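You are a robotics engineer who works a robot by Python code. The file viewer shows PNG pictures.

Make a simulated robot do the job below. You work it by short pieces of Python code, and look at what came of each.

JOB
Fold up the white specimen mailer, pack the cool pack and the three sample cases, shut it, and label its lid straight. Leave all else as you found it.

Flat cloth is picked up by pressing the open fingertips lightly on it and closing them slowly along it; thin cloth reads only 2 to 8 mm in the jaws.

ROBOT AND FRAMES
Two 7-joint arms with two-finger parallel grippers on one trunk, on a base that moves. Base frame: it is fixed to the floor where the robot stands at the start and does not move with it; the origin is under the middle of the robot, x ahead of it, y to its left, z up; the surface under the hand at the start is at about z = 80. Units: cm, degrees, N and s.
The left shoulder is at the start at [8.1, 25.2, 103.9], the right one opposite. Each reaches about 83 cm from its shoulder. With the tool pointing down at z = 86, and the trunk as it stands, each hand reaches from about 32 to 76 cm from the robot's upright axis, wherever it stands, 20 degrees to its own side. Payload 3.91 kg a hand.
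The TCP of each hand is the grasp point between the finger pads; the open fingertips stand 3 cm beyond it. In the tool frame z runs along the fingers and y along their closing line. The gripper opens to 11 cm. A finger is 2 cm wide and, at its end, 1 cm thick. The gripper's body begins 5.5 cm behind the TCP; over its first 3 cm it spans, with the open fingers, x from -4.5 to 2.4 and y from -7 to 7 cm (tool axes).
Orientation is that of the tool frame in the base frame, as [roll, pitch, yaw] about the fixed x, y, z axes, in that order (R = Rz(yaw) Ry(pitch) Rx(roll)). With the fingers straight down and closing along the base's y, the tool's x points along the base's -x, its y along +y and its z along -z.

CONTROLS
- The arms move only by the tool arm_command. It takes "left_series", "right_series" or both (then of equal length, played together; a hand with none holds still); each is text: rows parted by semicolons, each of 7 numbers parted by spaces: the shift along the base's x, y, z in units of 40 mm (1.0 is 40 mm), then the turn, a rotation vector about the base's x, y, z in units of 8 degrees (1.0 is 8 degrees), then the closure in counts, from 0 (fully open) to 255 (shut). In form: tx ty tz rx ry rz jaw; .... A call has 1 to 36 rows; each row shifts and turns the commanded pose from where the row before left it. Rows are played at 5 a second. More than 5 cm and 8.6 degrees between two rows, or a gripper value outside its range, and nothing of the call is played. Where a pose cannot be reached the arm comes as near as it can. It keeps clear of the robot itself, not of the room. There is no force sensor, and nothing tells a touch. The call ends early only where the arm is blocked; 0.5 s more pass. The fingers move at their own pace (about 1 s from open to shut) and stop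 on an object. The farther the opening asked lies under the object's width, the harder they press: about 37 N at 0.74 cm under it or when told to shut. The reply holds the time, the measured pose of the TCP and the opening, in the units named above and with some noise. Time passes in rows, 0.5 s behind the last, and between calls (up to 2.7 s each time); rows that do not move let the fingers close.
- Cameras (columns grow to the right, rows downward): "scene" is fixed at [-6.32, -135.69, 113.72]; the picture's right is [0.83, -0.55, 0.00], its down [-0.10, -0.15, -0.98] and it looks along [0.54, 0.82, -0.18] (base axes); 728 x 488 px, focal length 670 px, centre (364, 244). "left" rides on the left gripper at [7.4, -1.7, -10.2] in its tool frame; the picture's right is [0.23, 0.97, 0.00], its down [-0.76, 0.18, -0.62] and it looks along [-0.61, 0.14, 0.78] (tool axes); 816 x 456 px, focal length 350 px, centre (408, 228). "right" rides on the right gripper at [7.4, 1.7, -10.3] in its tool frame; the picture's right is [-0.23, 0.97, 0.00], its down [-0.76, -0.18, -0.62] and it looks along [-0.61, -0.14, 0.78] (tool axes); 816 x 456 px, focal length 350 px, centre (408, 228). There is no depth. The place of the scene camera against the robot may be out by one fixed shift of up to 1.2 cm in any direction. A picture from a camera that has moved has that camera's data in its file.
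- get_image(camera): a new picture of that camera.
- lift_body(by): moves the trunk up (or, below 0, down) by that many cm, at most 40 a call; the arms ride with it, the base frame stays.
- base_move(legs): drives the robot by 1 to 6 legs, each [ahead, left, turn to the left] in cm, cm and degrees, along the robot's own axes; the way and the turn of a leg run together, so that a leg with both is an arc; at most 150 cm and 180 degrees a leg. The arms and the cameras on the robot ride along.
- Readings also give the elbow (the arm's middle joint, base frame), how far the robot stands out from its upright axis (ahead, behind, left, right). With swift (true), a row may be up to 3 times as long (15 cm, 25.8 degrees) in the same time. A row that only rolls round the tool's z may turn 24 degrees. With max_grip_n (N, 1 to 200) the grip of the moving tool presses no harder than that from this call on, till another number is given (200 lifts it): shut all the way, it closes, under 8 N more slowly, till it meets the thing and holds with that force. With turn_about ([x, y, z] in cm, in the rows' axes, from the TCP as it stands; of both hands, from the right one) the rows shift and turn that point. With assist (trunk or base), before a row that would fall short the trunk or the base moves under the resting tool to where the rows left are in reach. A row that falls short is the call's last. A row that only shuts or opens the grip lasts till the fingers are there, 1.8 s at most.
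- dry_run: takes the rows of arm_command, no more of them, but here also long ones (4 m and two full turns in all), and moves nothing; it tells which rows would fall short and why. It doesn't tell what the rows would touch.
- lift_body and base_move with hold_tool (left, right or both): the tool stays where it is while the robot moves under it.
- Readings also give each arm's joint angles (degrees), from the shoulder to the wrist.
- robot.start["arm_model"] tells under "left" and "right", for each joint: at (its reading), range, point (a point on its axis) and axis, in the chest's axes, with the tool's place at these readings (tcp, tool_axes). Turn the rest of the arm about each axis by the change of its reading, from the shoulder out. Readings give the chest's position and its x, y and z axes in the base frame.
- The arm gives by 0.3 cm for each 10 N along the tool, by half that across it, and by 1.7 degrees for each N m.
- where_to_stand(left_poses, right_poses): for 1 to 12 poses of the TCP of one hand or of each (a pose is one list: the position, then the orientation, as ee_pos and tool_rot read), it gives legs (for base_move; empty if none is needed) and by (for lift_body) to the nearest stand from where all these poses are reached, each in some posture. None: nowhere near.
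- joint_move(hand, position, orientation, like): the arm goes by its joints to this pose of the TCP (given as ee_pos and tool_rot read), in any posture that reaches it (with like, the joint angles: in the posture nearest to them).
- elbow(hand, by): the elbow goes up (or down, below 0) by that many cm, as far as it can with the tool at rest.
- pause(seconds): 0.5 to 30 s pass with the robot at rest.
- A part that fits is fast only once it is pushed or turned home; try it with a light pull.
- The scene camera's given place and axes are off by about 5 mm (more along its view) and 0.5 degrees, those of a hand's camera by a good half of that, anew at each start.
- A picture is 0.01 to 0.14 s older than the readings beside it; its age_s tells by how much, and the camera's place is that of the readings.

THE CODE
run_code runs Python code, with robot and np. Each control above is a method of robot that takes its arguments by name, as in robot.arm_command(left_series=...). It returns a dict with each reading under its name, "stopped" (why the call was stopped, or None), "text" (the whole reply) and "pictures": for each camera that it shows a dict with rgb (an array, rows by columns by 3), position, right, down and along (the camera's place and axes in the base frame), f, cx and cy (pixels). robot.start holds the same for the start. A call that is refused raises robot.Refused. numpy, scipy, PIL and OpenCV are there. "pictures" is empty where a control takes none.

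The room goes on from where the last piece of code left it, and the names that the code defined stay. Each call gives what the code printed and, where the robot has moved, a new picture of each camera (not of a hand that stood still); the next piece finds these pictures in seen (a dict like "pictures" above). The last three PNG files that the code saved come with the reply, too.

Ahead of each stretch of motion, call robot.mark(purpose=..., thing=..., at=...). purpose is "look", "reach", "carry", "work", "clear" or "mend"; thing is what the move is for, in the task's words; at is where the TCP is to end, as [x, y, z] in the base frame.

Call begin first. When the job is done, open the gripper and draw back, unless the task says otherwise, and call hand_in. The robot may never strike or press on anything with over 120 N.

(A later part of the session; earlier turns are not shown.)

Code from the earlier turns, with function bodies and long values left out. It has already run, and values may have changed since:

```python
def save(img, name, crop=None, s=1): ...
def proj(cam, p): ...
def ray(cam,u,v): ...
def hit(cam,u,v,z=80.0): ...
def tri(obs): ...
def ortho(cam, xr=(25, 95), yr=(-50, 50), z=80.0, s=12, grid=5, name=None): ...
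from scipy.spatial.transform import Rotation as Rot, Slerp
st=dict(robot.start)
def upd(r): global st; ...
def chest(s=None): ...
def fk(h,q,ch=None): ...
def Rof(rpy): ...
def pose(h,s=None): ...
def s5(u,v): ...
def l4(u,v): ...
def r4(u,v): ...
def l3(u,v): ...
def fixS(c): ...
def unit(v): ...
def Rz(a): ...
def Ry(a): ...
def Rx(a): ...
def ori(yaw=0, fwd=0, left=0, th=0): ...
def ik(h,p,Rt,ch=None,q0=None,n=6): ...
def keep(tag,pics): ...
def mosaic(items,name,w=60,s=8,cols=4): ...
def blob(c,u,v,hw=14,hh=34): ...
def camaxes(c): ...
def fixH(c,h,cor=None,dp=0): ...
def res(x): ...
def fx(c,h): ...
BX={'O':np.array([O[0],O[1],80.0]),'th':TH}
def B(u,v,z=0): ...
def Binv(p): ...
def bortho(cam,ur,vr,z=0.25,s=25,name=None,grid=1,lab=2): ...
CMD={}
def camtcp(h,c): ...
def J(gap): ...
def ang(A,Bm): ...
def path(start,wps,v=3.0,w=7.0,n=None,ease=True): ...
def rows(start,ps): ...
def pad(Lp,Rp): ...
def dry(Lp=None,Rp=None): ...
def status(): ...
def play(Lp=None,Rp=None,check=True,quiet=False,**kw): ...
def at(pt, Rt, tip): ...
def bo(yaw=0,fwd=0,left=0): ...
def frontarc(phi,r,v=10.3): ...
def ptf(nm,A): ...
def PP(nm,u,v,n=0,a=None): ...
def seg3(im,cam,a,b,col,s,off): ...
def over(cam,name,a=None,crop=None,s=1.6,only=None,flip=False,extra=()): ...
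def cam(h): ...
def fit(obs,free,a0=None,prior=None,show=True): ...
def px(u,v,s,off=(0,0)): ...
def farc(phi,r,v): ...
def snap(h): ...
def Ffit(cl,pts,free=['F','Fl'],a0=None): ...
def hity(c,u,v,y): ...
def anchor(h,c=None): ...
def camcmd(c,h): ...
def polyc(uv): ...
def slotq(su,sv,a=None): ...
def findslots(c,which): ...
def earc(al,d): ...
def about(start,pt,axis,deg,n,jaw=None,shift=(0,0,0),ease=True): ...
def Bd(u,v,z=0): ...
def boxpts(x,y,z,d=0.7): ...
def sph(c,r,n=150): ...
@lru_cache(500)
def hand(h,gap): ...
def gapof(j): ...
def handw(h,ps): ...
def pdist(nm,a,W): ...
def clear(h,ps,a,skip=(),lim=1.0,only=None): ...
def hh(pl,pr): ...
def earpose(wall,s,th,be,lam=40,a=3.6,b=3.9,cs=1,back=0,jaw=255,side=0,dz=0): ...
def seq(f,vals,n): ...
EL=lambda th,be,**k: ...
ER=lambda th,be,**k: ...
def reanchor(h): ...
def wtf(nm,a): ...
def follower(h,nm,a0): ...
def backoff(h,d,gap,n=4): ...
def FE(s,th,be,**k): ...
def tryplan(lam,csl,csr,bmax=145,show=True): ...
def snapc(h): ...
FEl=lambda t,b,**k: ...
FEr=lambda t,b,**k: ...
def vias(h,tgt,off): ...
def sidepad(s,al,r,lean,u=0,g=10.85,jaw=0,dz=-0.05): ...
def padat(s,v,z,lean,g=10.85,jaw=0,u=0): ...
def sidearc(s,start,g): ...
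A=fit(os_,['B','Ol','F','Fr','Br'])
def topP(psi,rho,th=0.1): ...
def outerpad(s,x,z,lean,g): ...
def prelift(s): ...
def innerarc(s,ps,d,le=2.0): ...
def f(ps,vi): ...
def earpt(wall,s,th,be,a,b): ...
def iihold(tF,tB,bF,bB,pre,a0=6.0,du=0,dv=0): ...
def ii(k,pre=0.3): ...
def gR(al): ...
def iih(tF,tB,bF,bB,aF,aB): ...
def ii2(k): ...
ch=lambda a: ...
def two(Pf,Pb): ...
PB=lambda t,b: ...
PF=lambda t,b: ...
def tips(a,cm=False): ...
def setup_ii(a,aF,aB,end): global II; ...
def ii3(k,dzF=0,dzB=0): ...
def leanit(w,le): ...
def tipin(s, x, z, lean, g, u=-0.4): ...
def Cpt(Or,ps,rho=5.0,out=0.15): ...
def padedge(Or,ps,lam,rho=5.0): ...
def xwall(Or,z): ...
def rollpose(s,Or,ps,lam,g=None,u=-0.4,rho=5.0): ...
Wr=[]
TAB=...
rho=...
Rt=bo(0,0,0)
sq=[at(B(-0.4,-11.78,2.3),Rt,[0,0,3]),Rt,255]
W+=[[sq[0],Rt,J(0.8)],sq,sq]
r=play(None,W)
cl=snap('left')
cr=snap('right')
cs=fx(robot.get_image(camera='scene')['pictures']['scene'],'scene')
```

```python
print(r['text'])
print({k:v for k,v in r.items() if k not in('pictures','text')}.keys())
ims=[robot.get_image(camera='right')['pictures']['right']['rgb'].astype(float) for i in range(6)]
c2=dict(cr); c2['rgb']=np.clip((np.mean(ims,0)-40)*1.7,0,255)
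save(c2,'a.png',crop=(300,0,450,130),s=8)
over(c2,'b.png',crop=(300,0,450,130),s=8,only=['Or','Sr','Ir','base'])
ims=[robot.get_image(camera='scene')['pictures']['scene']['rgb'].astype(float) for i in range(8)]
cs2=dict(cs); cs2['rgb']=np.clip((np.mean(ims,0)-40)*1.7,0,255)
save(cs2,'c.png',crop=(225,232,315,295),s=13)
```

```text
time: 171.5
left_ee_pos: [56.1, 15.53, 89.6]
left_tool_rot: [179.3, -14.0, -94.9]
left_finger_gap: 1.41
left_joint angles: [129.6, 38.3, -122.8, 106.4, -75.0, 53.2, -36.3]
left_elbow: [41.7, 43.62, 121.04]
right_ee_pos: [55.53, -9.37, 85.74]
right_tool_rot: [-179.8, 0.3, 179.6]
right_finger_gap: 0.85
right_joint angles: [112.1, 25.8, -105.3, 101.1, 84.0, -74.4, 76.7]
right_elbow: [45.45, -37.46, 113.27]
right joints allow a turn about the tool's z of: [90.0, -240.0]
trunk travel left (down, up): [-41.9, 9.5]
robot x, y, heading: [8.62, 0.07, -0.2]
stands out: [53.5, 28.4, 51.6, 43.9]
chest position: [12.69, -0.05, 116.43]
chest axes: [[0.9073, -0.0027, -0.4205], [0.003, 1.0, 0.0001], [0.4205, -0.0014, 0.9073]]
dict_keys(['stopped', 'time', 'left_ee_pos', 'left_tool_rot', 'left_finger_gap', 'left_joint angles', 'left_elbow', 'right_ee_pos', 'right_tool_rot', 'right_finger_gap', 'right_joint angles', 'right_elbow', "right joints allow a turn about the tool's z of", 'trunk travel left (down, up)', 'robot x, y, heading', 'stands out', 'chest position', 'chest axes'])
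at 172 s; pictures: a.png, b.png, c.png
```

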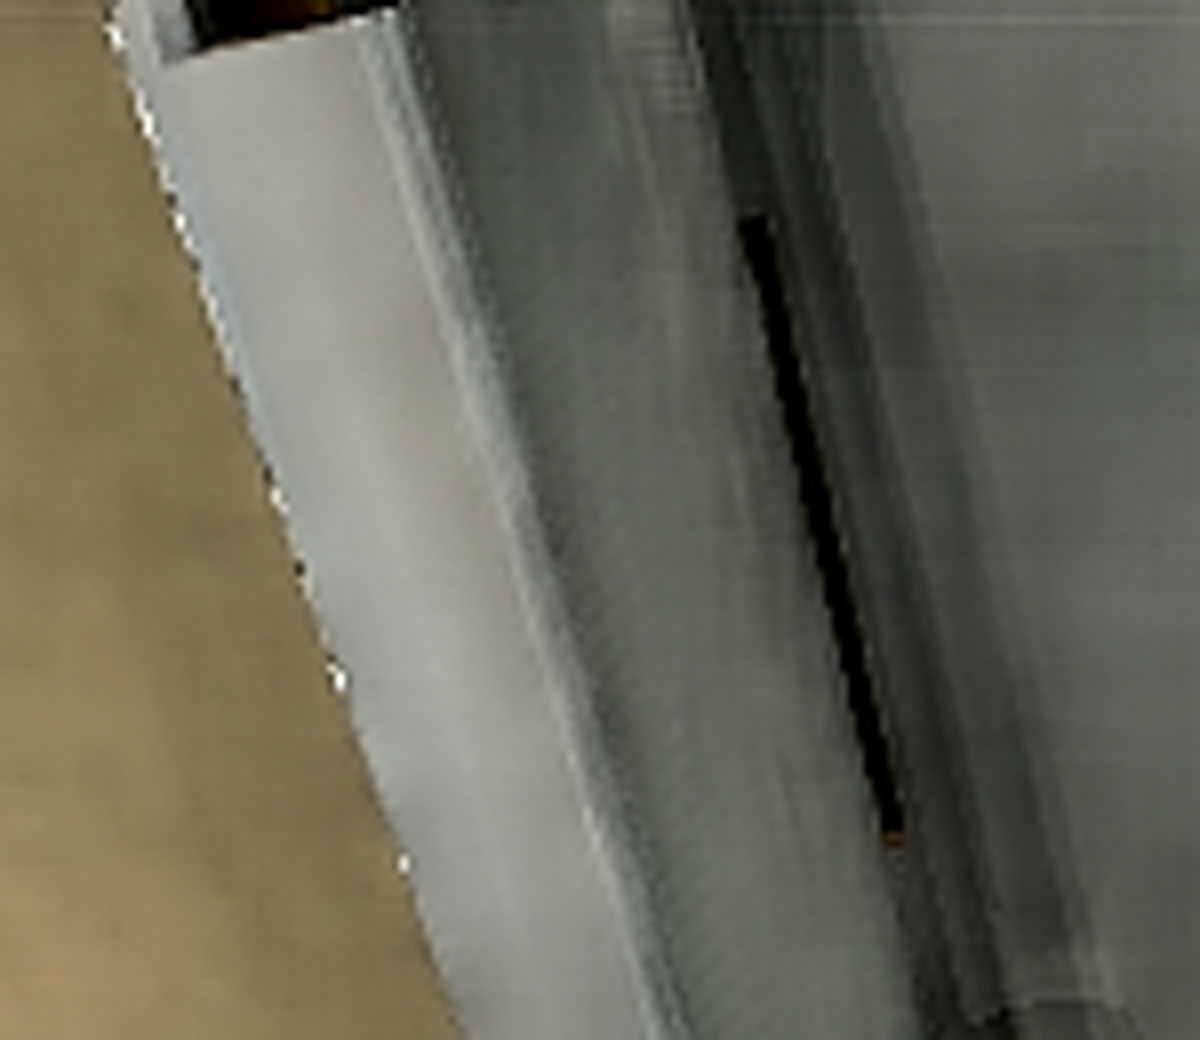

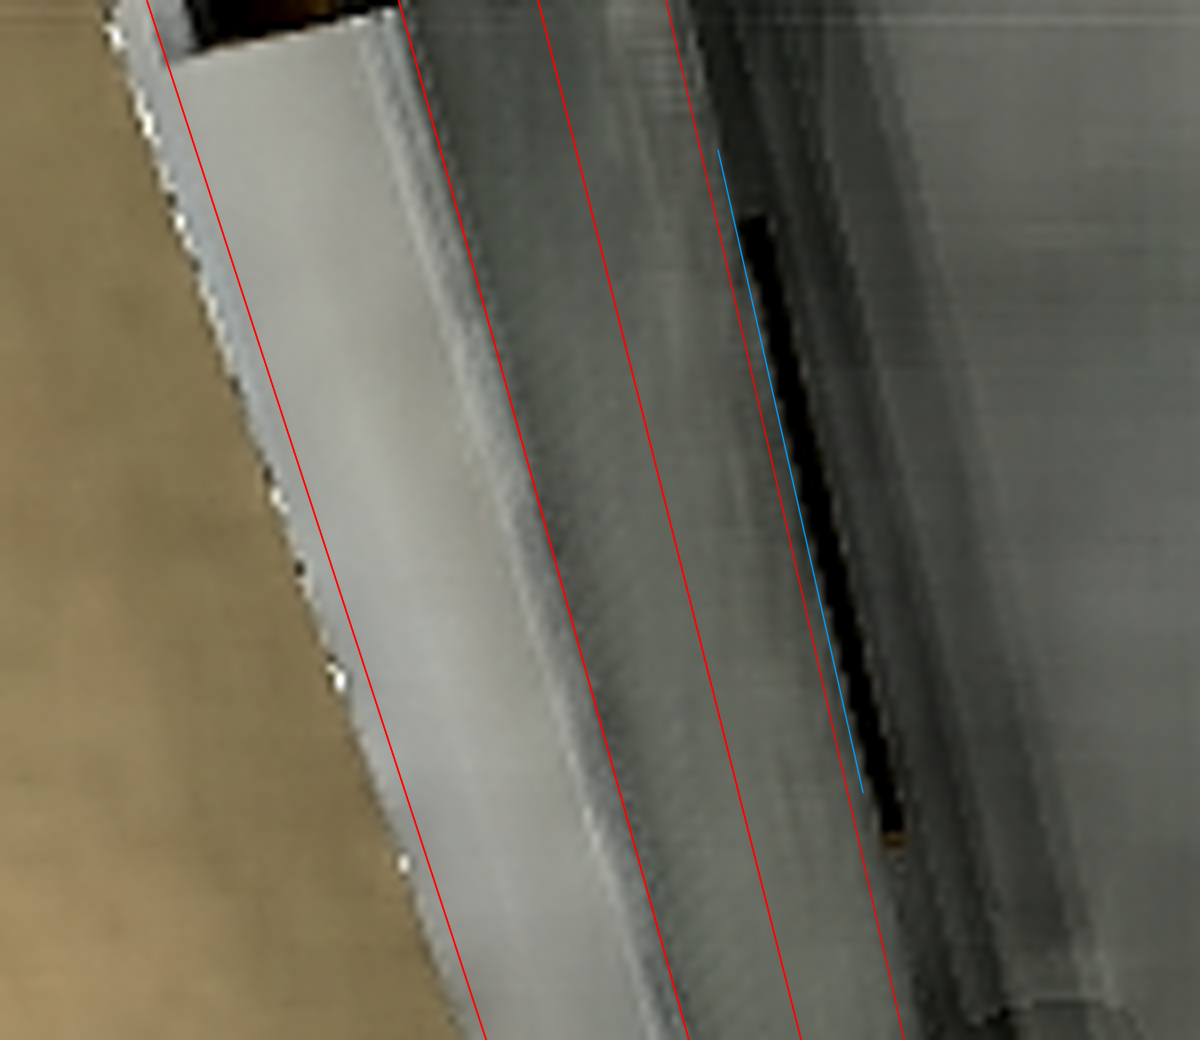

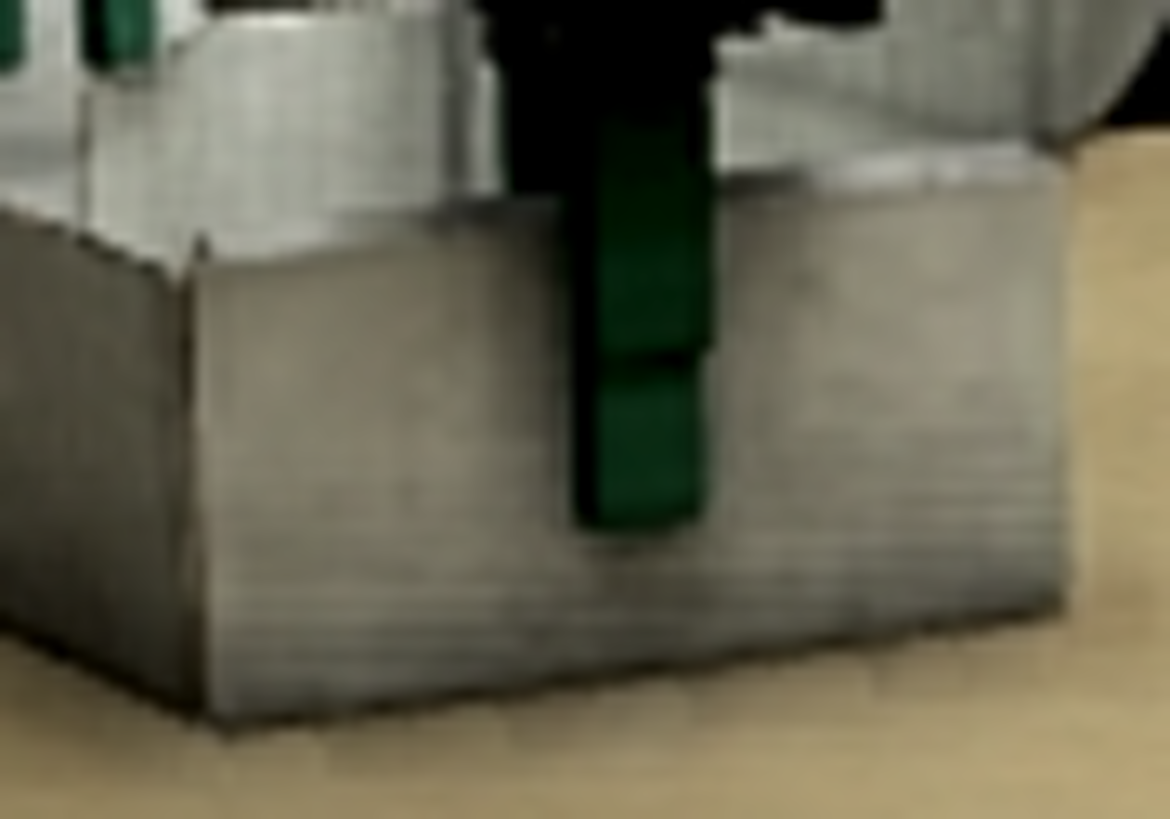

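```python
p,R_,j=CMD['right']
robot.mark(purpose='work',thing='mailer right inner wall',at=[float(x) for x in p+[0,0,-1.5]])
play(None,[[p+[0,0,-d],R_,255] for d in(0,0.5,1.0,1.5,1.5)],max_grip_n=14)
cr=snap('right')
ims=[robot.get_image(camera='right')['pictures']['right']['rgb'].astype(float) for i in range(4)]
c2=dict(cr); c2['rgb']=np.clip((np.mean(ims,0)-40)*1.7,0,255)
save(c2,'a.png',crop=(290,0,450,130),s=7)
ims=[robot.get_image(camera='scene')['pictures']['scene']['rgb'].astype(float) for i in range(8)]
cs2=dict(cs); cs2['rgb']=np.clip((np.mean(ims,0)-40)*1.7,0,255)
save(cs2,'c.png',crop=(225,232,315,295),s=13)
```

```text
left box [ 0.18 13.02  9.58] err [ 0.05 -0.04  0.44] rot [-0.1 -0.6 -0. ] gap 1.45 q [129.6, 38.2, -122.8, 106.4, -75.0, 53.1, -36.3] elb [41.7, 43.62, 121.04]
right box [ -0.25 -11.84   4.37] err [ 0.15 -0.06  0.57] rot [-0.2 -0.1  0.3] gap 0.92 q [110.7, 25.5, -105.8, 100.2, 82.8, -73.5, 76.4] elb [45.62, -37.06, 112.55]
t 173.1 chest [12.66, -0.07, 116.43]
at 173 s; pictures: scene, right, a.png, c.png
```

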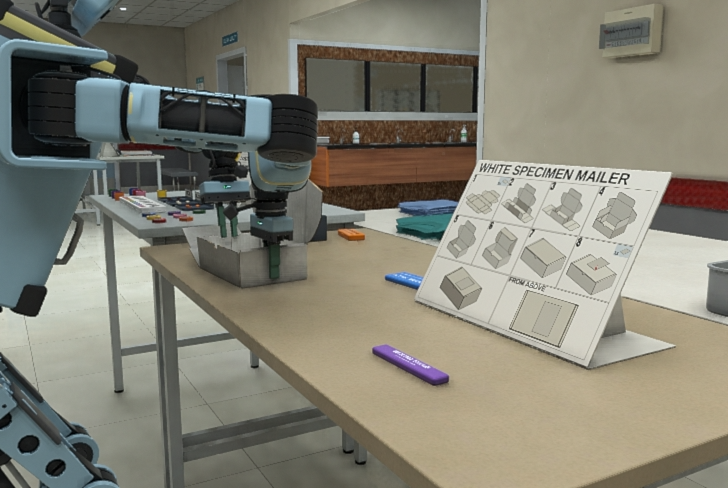

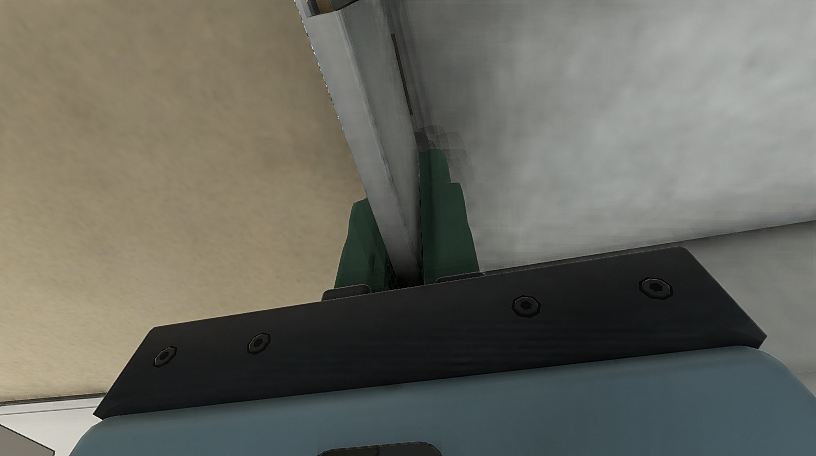

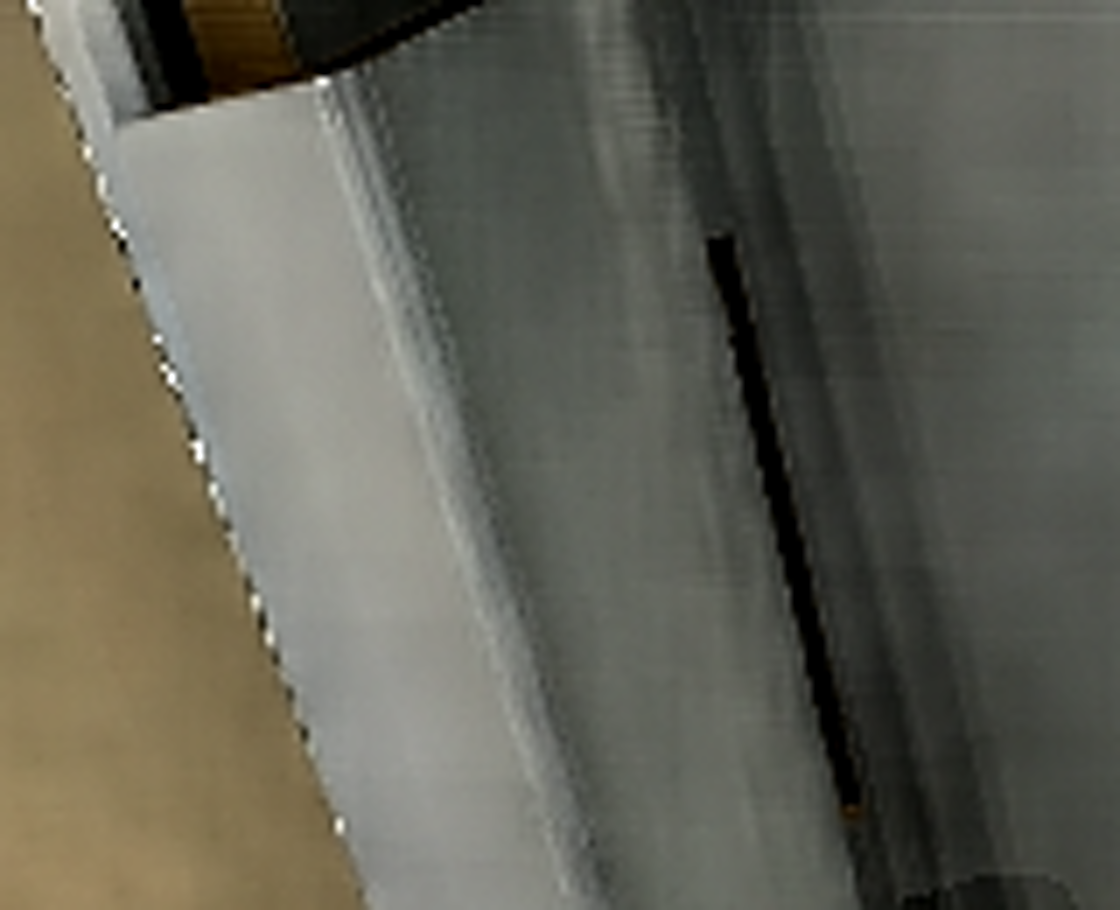

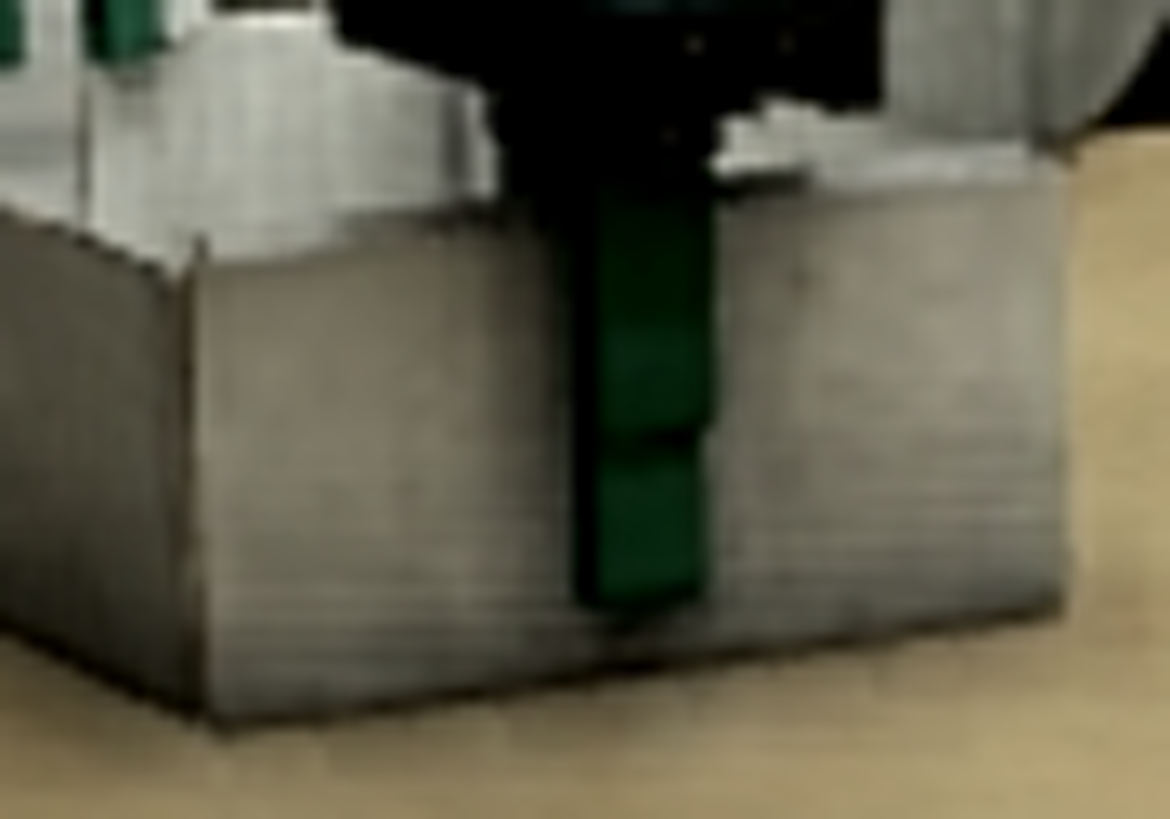

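```python
A.update(Ol=40,Sl=2,Il=1,F=84,B=84,Fl=76,Bl=76)
def sidepinch(s,Ol,ps,rho,gap,u=0.0,jaw=None):
    # fingers along the inner wall, tips rho from the middle of the spine
    o=np.radians(Ol); t=np.radians(Ol+ps); d=np.array([np.cos(t),np.sin(t)]); n=np.array([-np.sin(t),np.cos(t)])
    q=np.array([12.05+7.8*np.cos(o),0.15+7.8*np.sin(o)])+rho*d-0.1*n
    Rt=bo(0,0,-s*(90-Ol-ps)); return [at(B(u,s*q[0],q[1]),Rt,[0,0,3]),Rt,J(gap) if jaw is None else jaw]
p,R_,j=CMD['left']
pre=sidepinch(1,40,3,9.4,5.0)
S=Slerp([0,1],Rot.from_matrix([R_,pre[1]]))
def tp(u,v,z,k,g): Rt=S(k).as_matrix(); return [at(B(u,v,z),Rt,[0,0,3]),Rt,J(g)]
W=[[p+[0,0.1,0.6],R_,j],[p+[0,0.3,1.8],R_,j]]
W+=path(W[-1],[tp(-0.3,15.5,11.5,0.22,1.5),tp(-0.5,21,14.3,0.6,3.5),tp(0,25.3,13.8,0.88,5),pre],v=2.6,w=7.5)
for w in W: print(Binv(w[0]).round(1),round(gapof(w[2]),1),clear('left',w,A,lim=1.2))
print(dry(W,None))
```

```text
[ 0.1 13.2  9.7] 1.5 [('f+', 'Fl', -0.0), ('f-', 'Bl', 0.1)]
[ 0.1 13.4 10.9] 1.5 [('f+', 'Fl', 1.1), ('f-', 'Bl', 1.0)]
[ 0.  13.9 11.6] 1.5 []
[-0.2 15.  13. ] 1.5 []
[-0.4 16.1 14. ] 1.5 []
[-0.5 17.3 14.8] 1.8 []
[-0.6 18.5 15.5] 2.2 []
[-0.7 19.7 16.1] 2.6 []
[-0.7 21.  16.5] 3.0 []
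[-0.8 22.3 16.8] 3.4 []
[-0.7 23.7 16.8] 3.8 []
[-0.5 25.4 16.6] 4.2 []
[-0.3 26.8 16.3] 4.6 []
[-0.1 27.4 15.9] 5.0 []
[-0.  27.3 14.5] 5.0 []
[ 0.  27.2 13.5] 5.0 []
every row is in reach
at 173 s; pictures: scene
```

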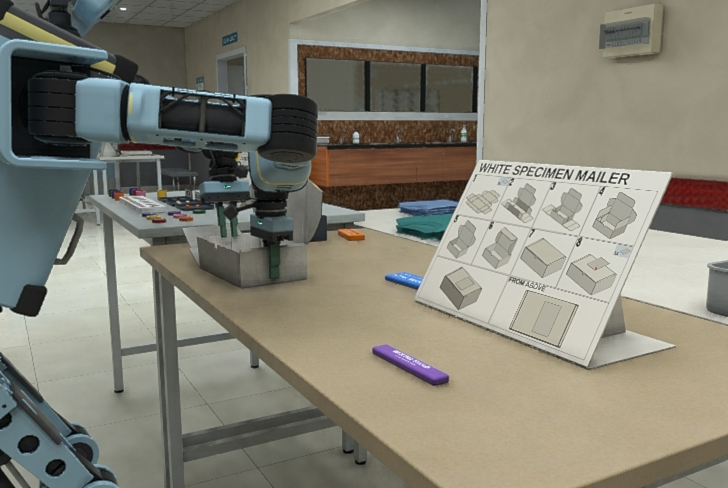

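```python
robot.mark(purpose='reach',thing='mailer left inner wall',at=[float(x) for x in pre[0]])
play(W,None)
cl=snap('left'); over(cl,'l.png',s=1.5)
cr=snap('right'); over(cr,'r.png',s=1.5)
cs=fx(robot.get_image(camera='scene')['pictures']['scene'],'scene'); over(cs,'s.png',crop=(160,150,380,310),s=5.3)
```

```text
left box [-0.08 27.23 13.51] err [-0.08  0.07 -0.04] rot [-0.4 -0.2 -0. ] gap 5.03 q [114.0, 69.9, -105.2, 98.3, -43.4, 58.5, -172.7] elb [28.79, 55.41, 114.78]
right box [ -0.3  -11.87   4.29] err [ 0.1  -0.09  0.49] rot [-0.2  0.   0.2] gap 0.9 q [110.3, 25.4, -106.0, 100.0, 82.7, -73.3, 76.4] elb [45.32, -36.97, 112.6]
t 176.7 chest [12.74, -0.03, 116.54]
at 177 s; pictures: scene, left, l.png, r.png, s.png
```

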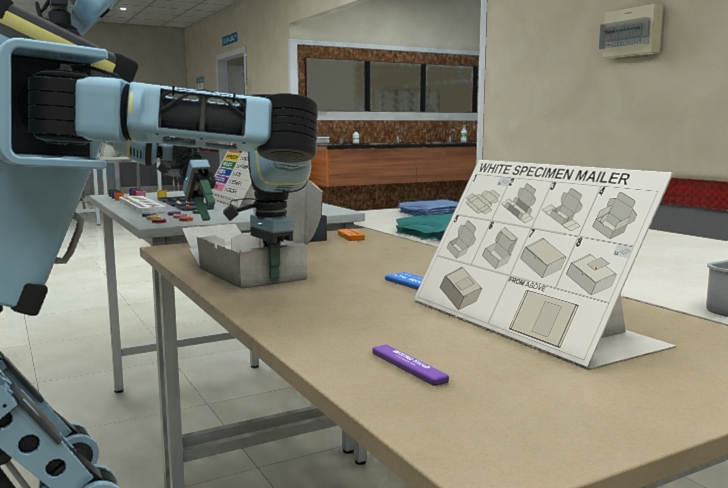

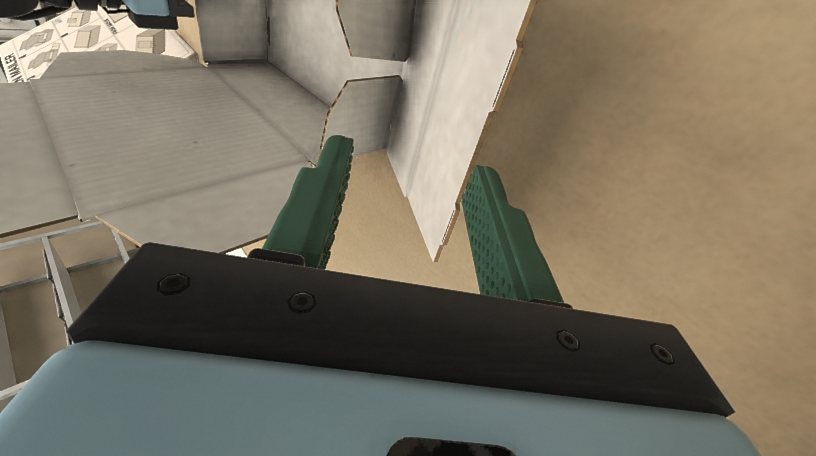

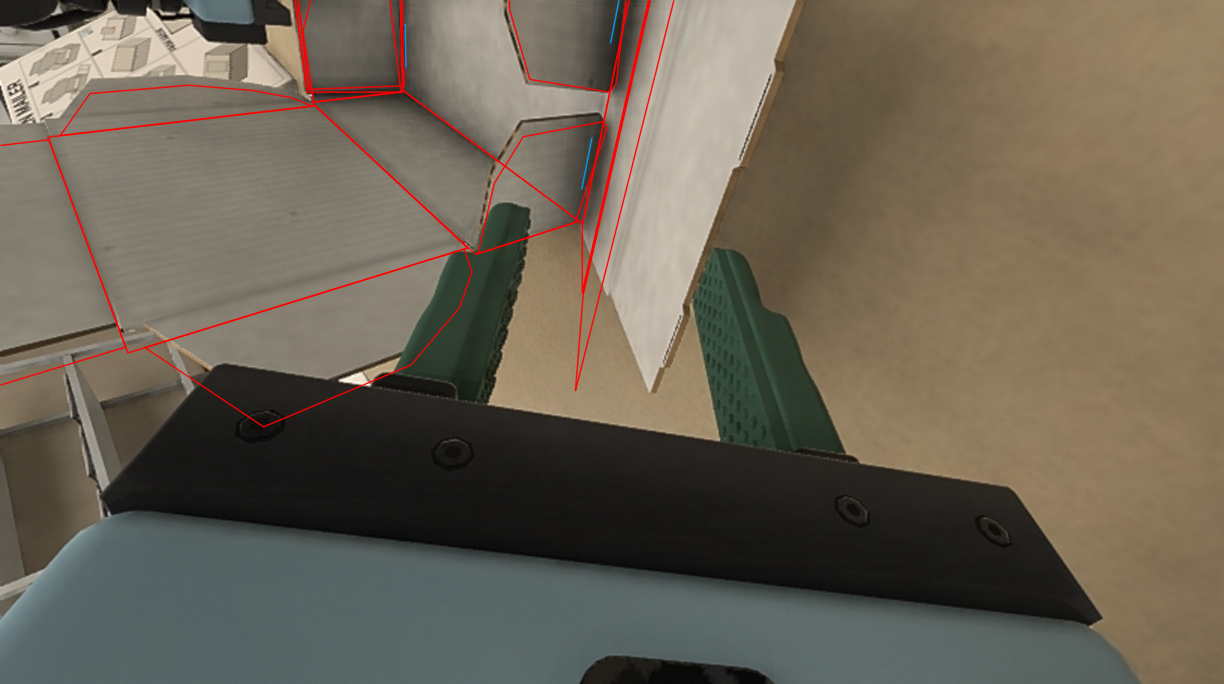

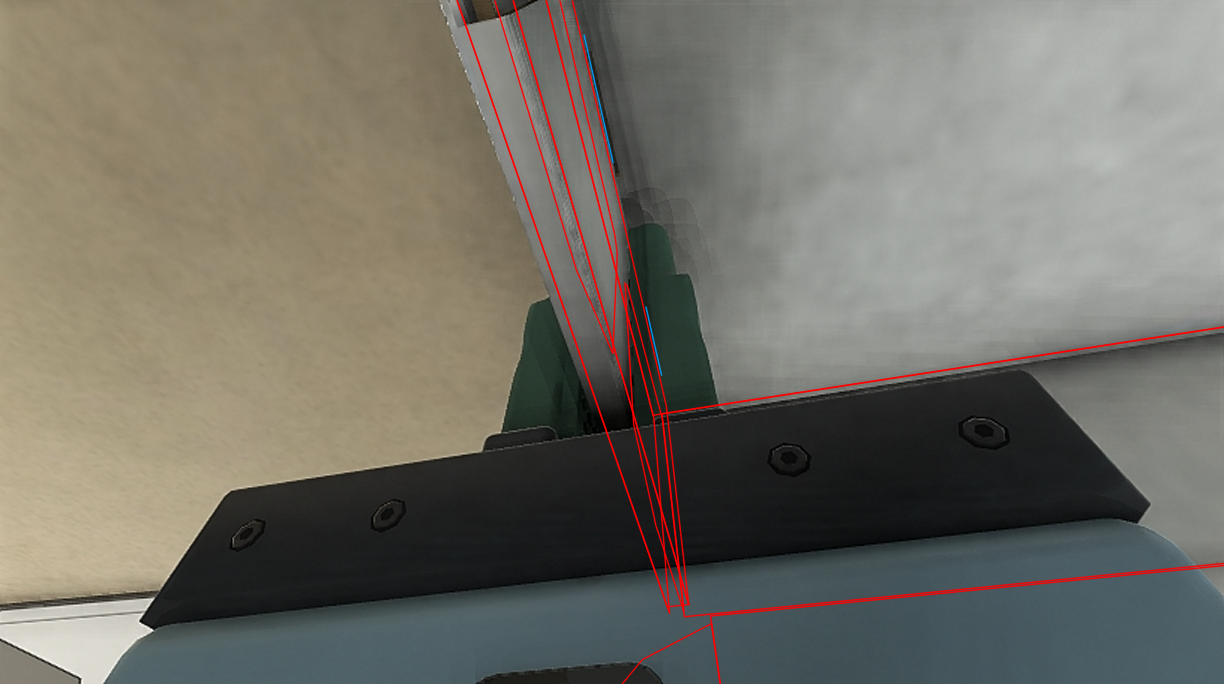

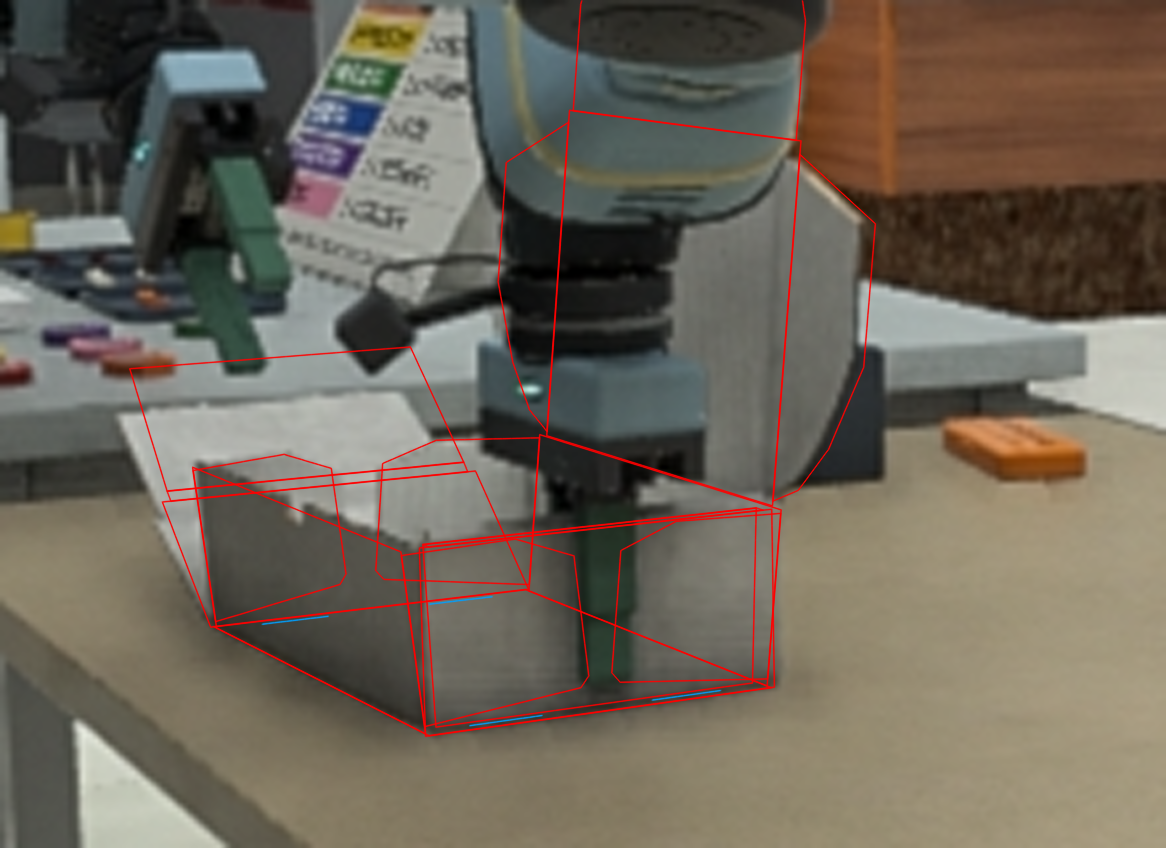

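```python
print([j['range'] for j in robot.start['arm_model']['left']['joints']] if isinstance(robot.start['arm_model']['left'],dict) and 'joints' in robot.start['arm_model']['left'] else robot.start['arm_model']['left'])
obs=[(cl,'Il',(7.05,27.5),(433.5,260)),(cl,'Ol',(7.75,19.55),(404,196)),(cl,'Il',[(-7,27.5),(7,27.5)],(479,145)),(cl,'Il',[(-7,27.5),(7,27.5)],(525,12)),
(cs,'Il',(-7.05,27.5),(160+119/5.3,150+414/5.3)),(cs,'Il',(7.05,27.5),(160+404/5.3,150+392/5.3)),
(cl,'Bl',(13.3,18.9),(348,81)),(cl,'Bl',(8.3,18.9),(400,76.5)),(cl,'Fl',(-13.3,18.9),(351,55.5)),(cl,'lid',(30.15,10.95),(80,219)),(cl,'Ol',(7.75,12.05),(387,150))]
a=fit(obs,['x','y','th','Ol','Il','F','B','Fl','Bl'],dict(A,Ol=30,B=86,F=86)); print(BX)
over(cl,'l.png',a,s=1.5)
```

```text
{'at': [114.28, 28.55, -62.01, 106.92, -91.38, 114.77, -103.96], 'range': [[-66.0, 170.0], [-23.0, 147.0], [-147.0, 147.0], [2.0, 144.0], [-164.0, 164.0], [-115.0, 115.0], [-172.0, 172.0]], 'point': [[2.0, 18.2, 0.0], [2.0, 25.2, 0.0], [9.99, 29.97, 3.61], [29.22, 38.78, 13.82], [31.2, 30.81, 20.01], [30.16, 12.4, 29.83], [33.21, 12.4, 25.25]], 'axis': [[0.0, -1.0, 0.0], [-0.4112, 0.0, 0.9116], [-0.8007, -0.4779, -0.3612], [0.5675, -0.4123, -0.7127], [0.0497, 0.8812, -0.4702], [0.808, 0.2413, 0.5375], [-0.5539, -0.0001, 0.8326]], 'slides': [False, False, False, False, False, False, False], 'tcp': [40.69, 12.4, 14.01], 'tool_axes': [[-0.8326, 0.0, -0.5539], [-0.0001, 1.0, 0.0], [0.5539, 0.0001, -0.8326]]}
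{'x': 55.96, 'y': 2.26, 'th': -0.02, 'Ol': 29.17, 'Il': -1.64, 'F': 86.24, 'B': 86.9, 'Fl': 77.95, 'Bl': 79.31} res [ 0.6  1.2  0.  -0.4  2.1 -0.7 -0.4  0.7 -1.8  0.3 -0.5  0.8  0.2 -0.6
  0.  -0.  -4.3  0.8 -0.5 -0.2]
{'O': array([55.95861404,  2.26400059, 80.        ]), 'th': np.float64(-0.023968444926285516)}
at 177 s; pictures: l.png
```

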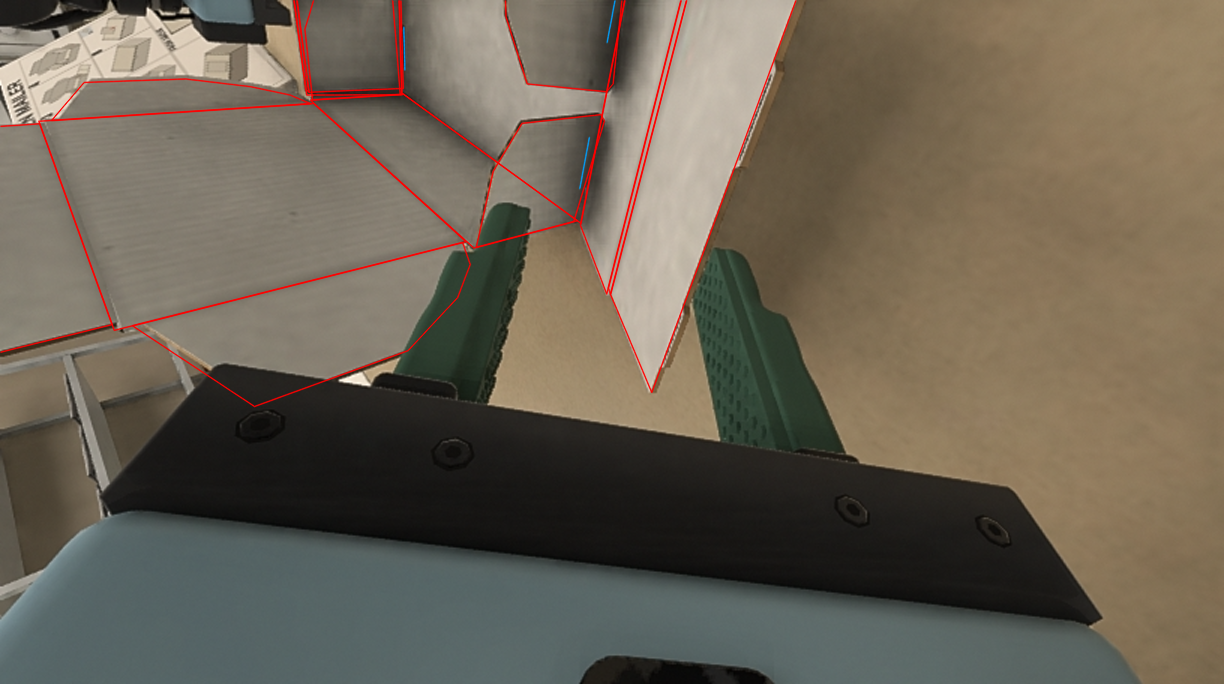

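```python
A.update({k:a[k] for k in('Ol','Il','F','B','Fl','Bl')})
W=[sidepinch(1,43,0,9.2,7.5),sidepinch(1,42,1,8.4,9.0),sidepinch(1,42,1,6.8,9.0),sidepinch(1,42,1,5.2,8.0),sidepinch(1,42,1,4.2,6.0),sidepinch(1,42,1,3.9,3.5)]
pin=sidepinch(1,42,1,3.9,0,jaw=255); W+=[pin,pin]
W[0]=[CMD['left'][0]+Bd(0,0.25,-0.45),W[0][1],W[0][2]]
for w in W: print(Binv(w[0]).round(1),round(gapof(w[2]),1),clear('left',w,A,lim=1.2))
Wb=seq(lambda o,s_:sidepinch(1,o,s_,3.9,0,jaw=255),[(42,1),(41,30),(36,62)],11)
print(clear('left',Wb[-1],dict(A,Ol=36,Il=60),lim=1.5,skip=('Il',)))
print(dry(W+Wb,None))
```

```text
[ 0.1 27.6 13.1] 7.5 []
[ 0.  26.3 13.1] 9.0 []
[-0.  25.1 12. ] 9.0 [('f+', 'Il', 1.0)]
[-0.  23.9 10.9] 8.0 [('f+', 'Il', 0.5)]
[-0.  23.2 10.2] 6.0 [('f+', 'Il', -0.0)]
[-0. 23. 10.] 3.5 [('f+', 'Il', -0.1)]
[-0. 23. 10.] 0.0 []
[-0. 23. 10.] 0.0 []
[]
every row is in reach
at 177 s; pictures: scene
```

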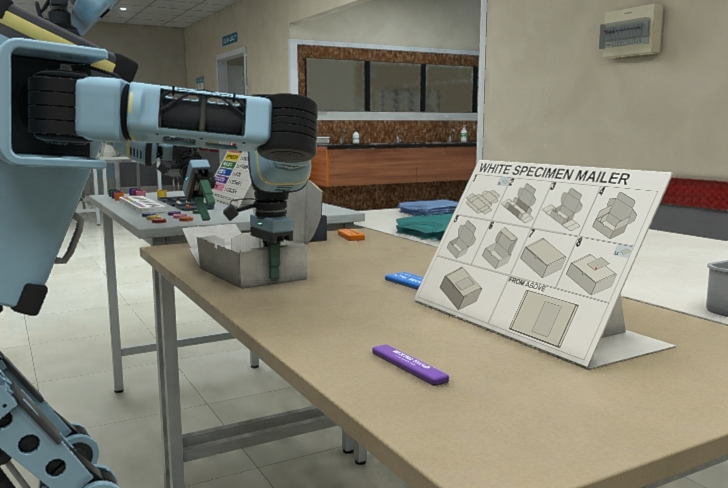

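```python
robot.mark(purpose='reach',thing='mailer left inner wall',at=[float(x) for x in pin[0]])
play(W,None)
assert 0.1<st['left_finger_gap']<0.4
robot.mark(purpose='work',thing='mailer left inner wall',at=[float(x) for x in Wb[-1][0]])
play(Wb,None)
A.update(Ol=36,Sl=2,Il=60)
cl=snap('left'); over(cl,'l.png',s=1.5)
cs=fx(robot.get_image(camera='scene')['pictures']['scene'],'scene'); over(cs,'s.png',crop=(160,150,380,310),s=5.3)
```

```text
left box [-0.14 22.88 10.06] err [-0.14 -0.09  0.06] rot [ 0.  -0.2  0.1] gap 0.2 q [109.7, 65.4, -105.6, 101.0, -46.6, 49.8, -169.2] elb [30.86, 54.18, 113.64]
right box [ -0.56 -11.63   4.28] err [ 0.1  -0.09  0.48] rot [-0.1  0.   0.2] gap 0.9 q [110.3, 25.5, -105.9, 100.0, 82.7, -73.2, 76.4] elb [45.32, -36.97, 112.6]
t 179.5 chest [12.74, -0.04, 116.54]
left box [1.000e-02 1.762e+01 1.169e+01] err [0.01 0.12 0.11] rot [-0.  -0.6 -0.2] gap 0.2 q [133.6, 34.4, -123.9, 108.5, -85.1, 71.1, -111.1] elb [42.42, 41.96, 123.77]
right box [ -0.52 -11.56   4.3 ] err [ 0.14 -0.02  0.5 ] rot [-0.2  0.   0.1] gap 0.9 q [110.1, 25.2, -106.0, 99.7, 82.7, -73.1, 76.4] elb [45.4, -36.81, 112.32]
t 182.1 chest [12.59, -0.07, 116.67]
at 182 s; pictures: scene, left, l.png, s.png
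```

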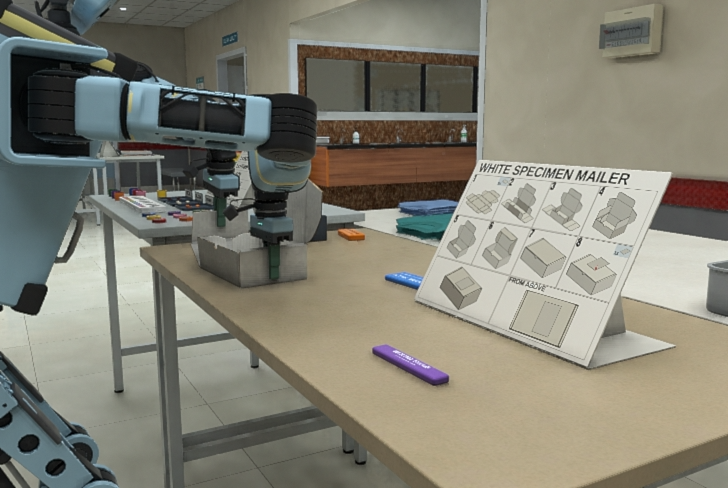

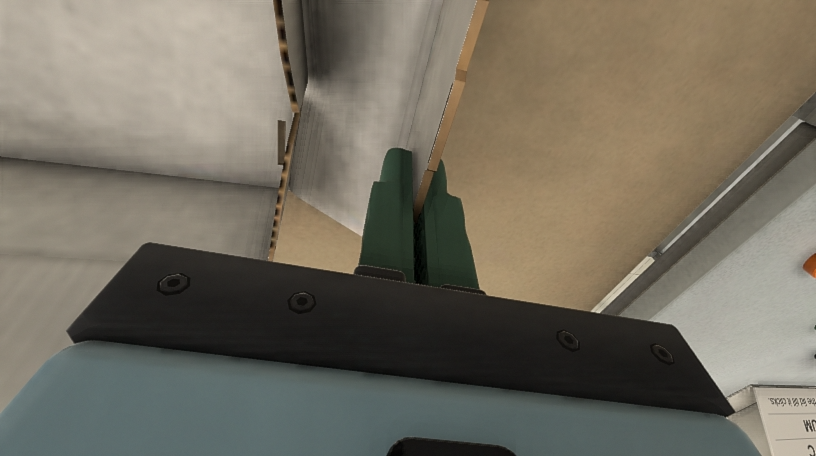

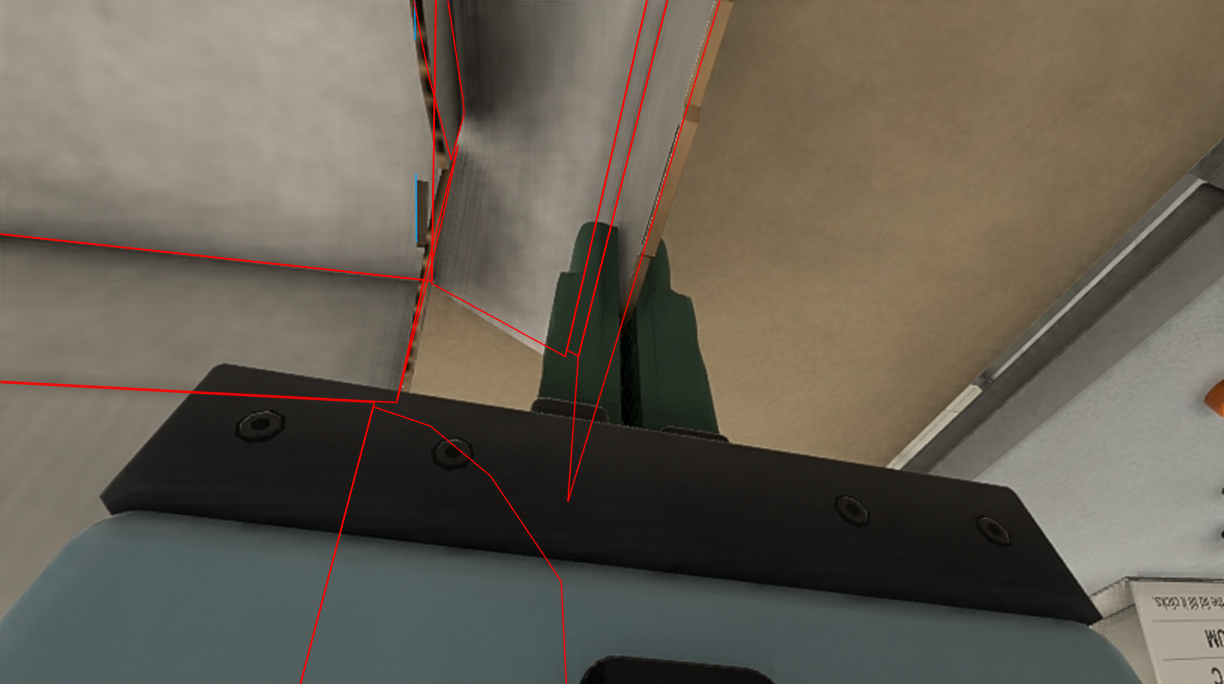

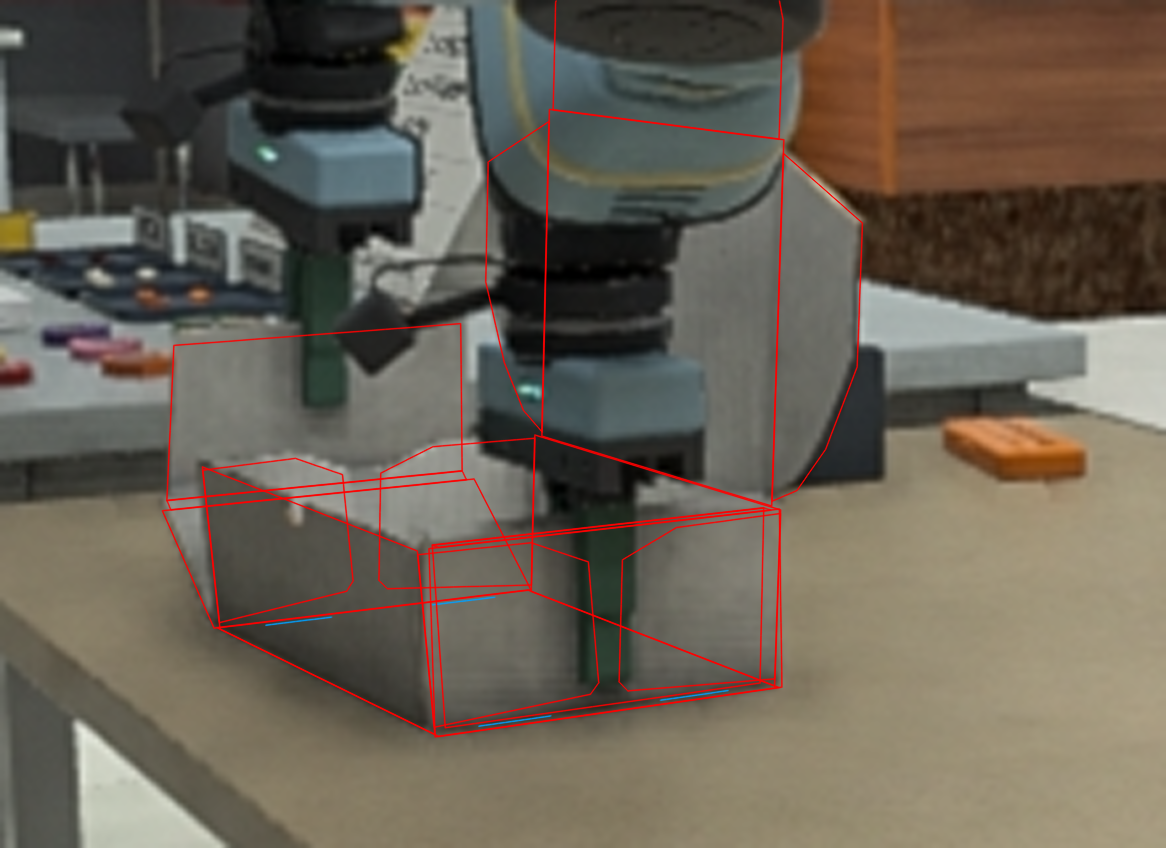

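```python
BX['O']=np.array([55.87,2.42,80.]); BX['th']=-0.3
p,R_,j=CMD['left']
W=[[p+[0,0.4,0.1],R_,J(2.5)],[p+[0,1.3,0.8],R_,J(5)]]
W+=path(W[-1][:2]+[J(6)],[tipin(1,-6.0,12.8,6,6.0),tipin(1,-9.8,13.4,22,6.0),tipin(1,-12.8,12.4,36,6.0)],v=2.6,w=7)
a3=dict(A,Ol=34,Il=27)
for w in W: print(Binv(w[0]).round(1),round(gapof(w[2]),1),clear('left',w,a3,lim=1.0))
robot.mark(purpose='reach',thing='mailer left inner wall',at=[float(x) for x in W[-1][0]])
play(W,None)
A.update(Ol=33,Il=25)
cl=snap('left'); over(cl,'l.png',s=1.5)
cs=fx(robot.get_image(camera='scene')['pictures']['scene'],'scene'); over(cs,'s.png',crop=(160,150,380,310),s=5.3)
```

```text
[ 0.  17.7 11.7] 2.5 [('f+', 'Il', 0.7)]
[-0.  18.6 12.4] 5.0 [('f+', 'Il', -0.0)]
[-0.1 19.2 13.4] 6.0 [('f+', 'Il', 0.2)]
[-0.3 20.4 15. ] 6.0 []
[-0.4 21.8 15.5] 6.0 []
[-0.4 23.5 15.4] 6.0 []
[-0.4 25.3 15.1] 6.0 []
[-0.4 26.9 14.7] 6.0 []
[-0.4 28.3 13.7] 6.0 []
[-0.4 29.  13.1] 6.0 []
left box [-0.24 29.2  13.22] err [0.16 0.16 0.16] rot [-0.1 -0.1 -0.1] gap 5.94 q [123.3, 69.4, -114.0, 100.8, -53.7, 59.2, -164.3] elb [28.68, 55.36, 116.77]
right box [ -0.38 -11.72   4.29] err [ 0.14 -0.02  0.49] rot [-0.1  0.   0.1] gap 0.9 q [109.9, 25.3, -106.1, 99.7, 82.6, -73.0, 76.4] elb [45.33, -36.98, 112.61]
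t 184.8 chest [12.56, -0.04, 116.73]
at 185 s; pictures: scene, left, l.png, s.png
```

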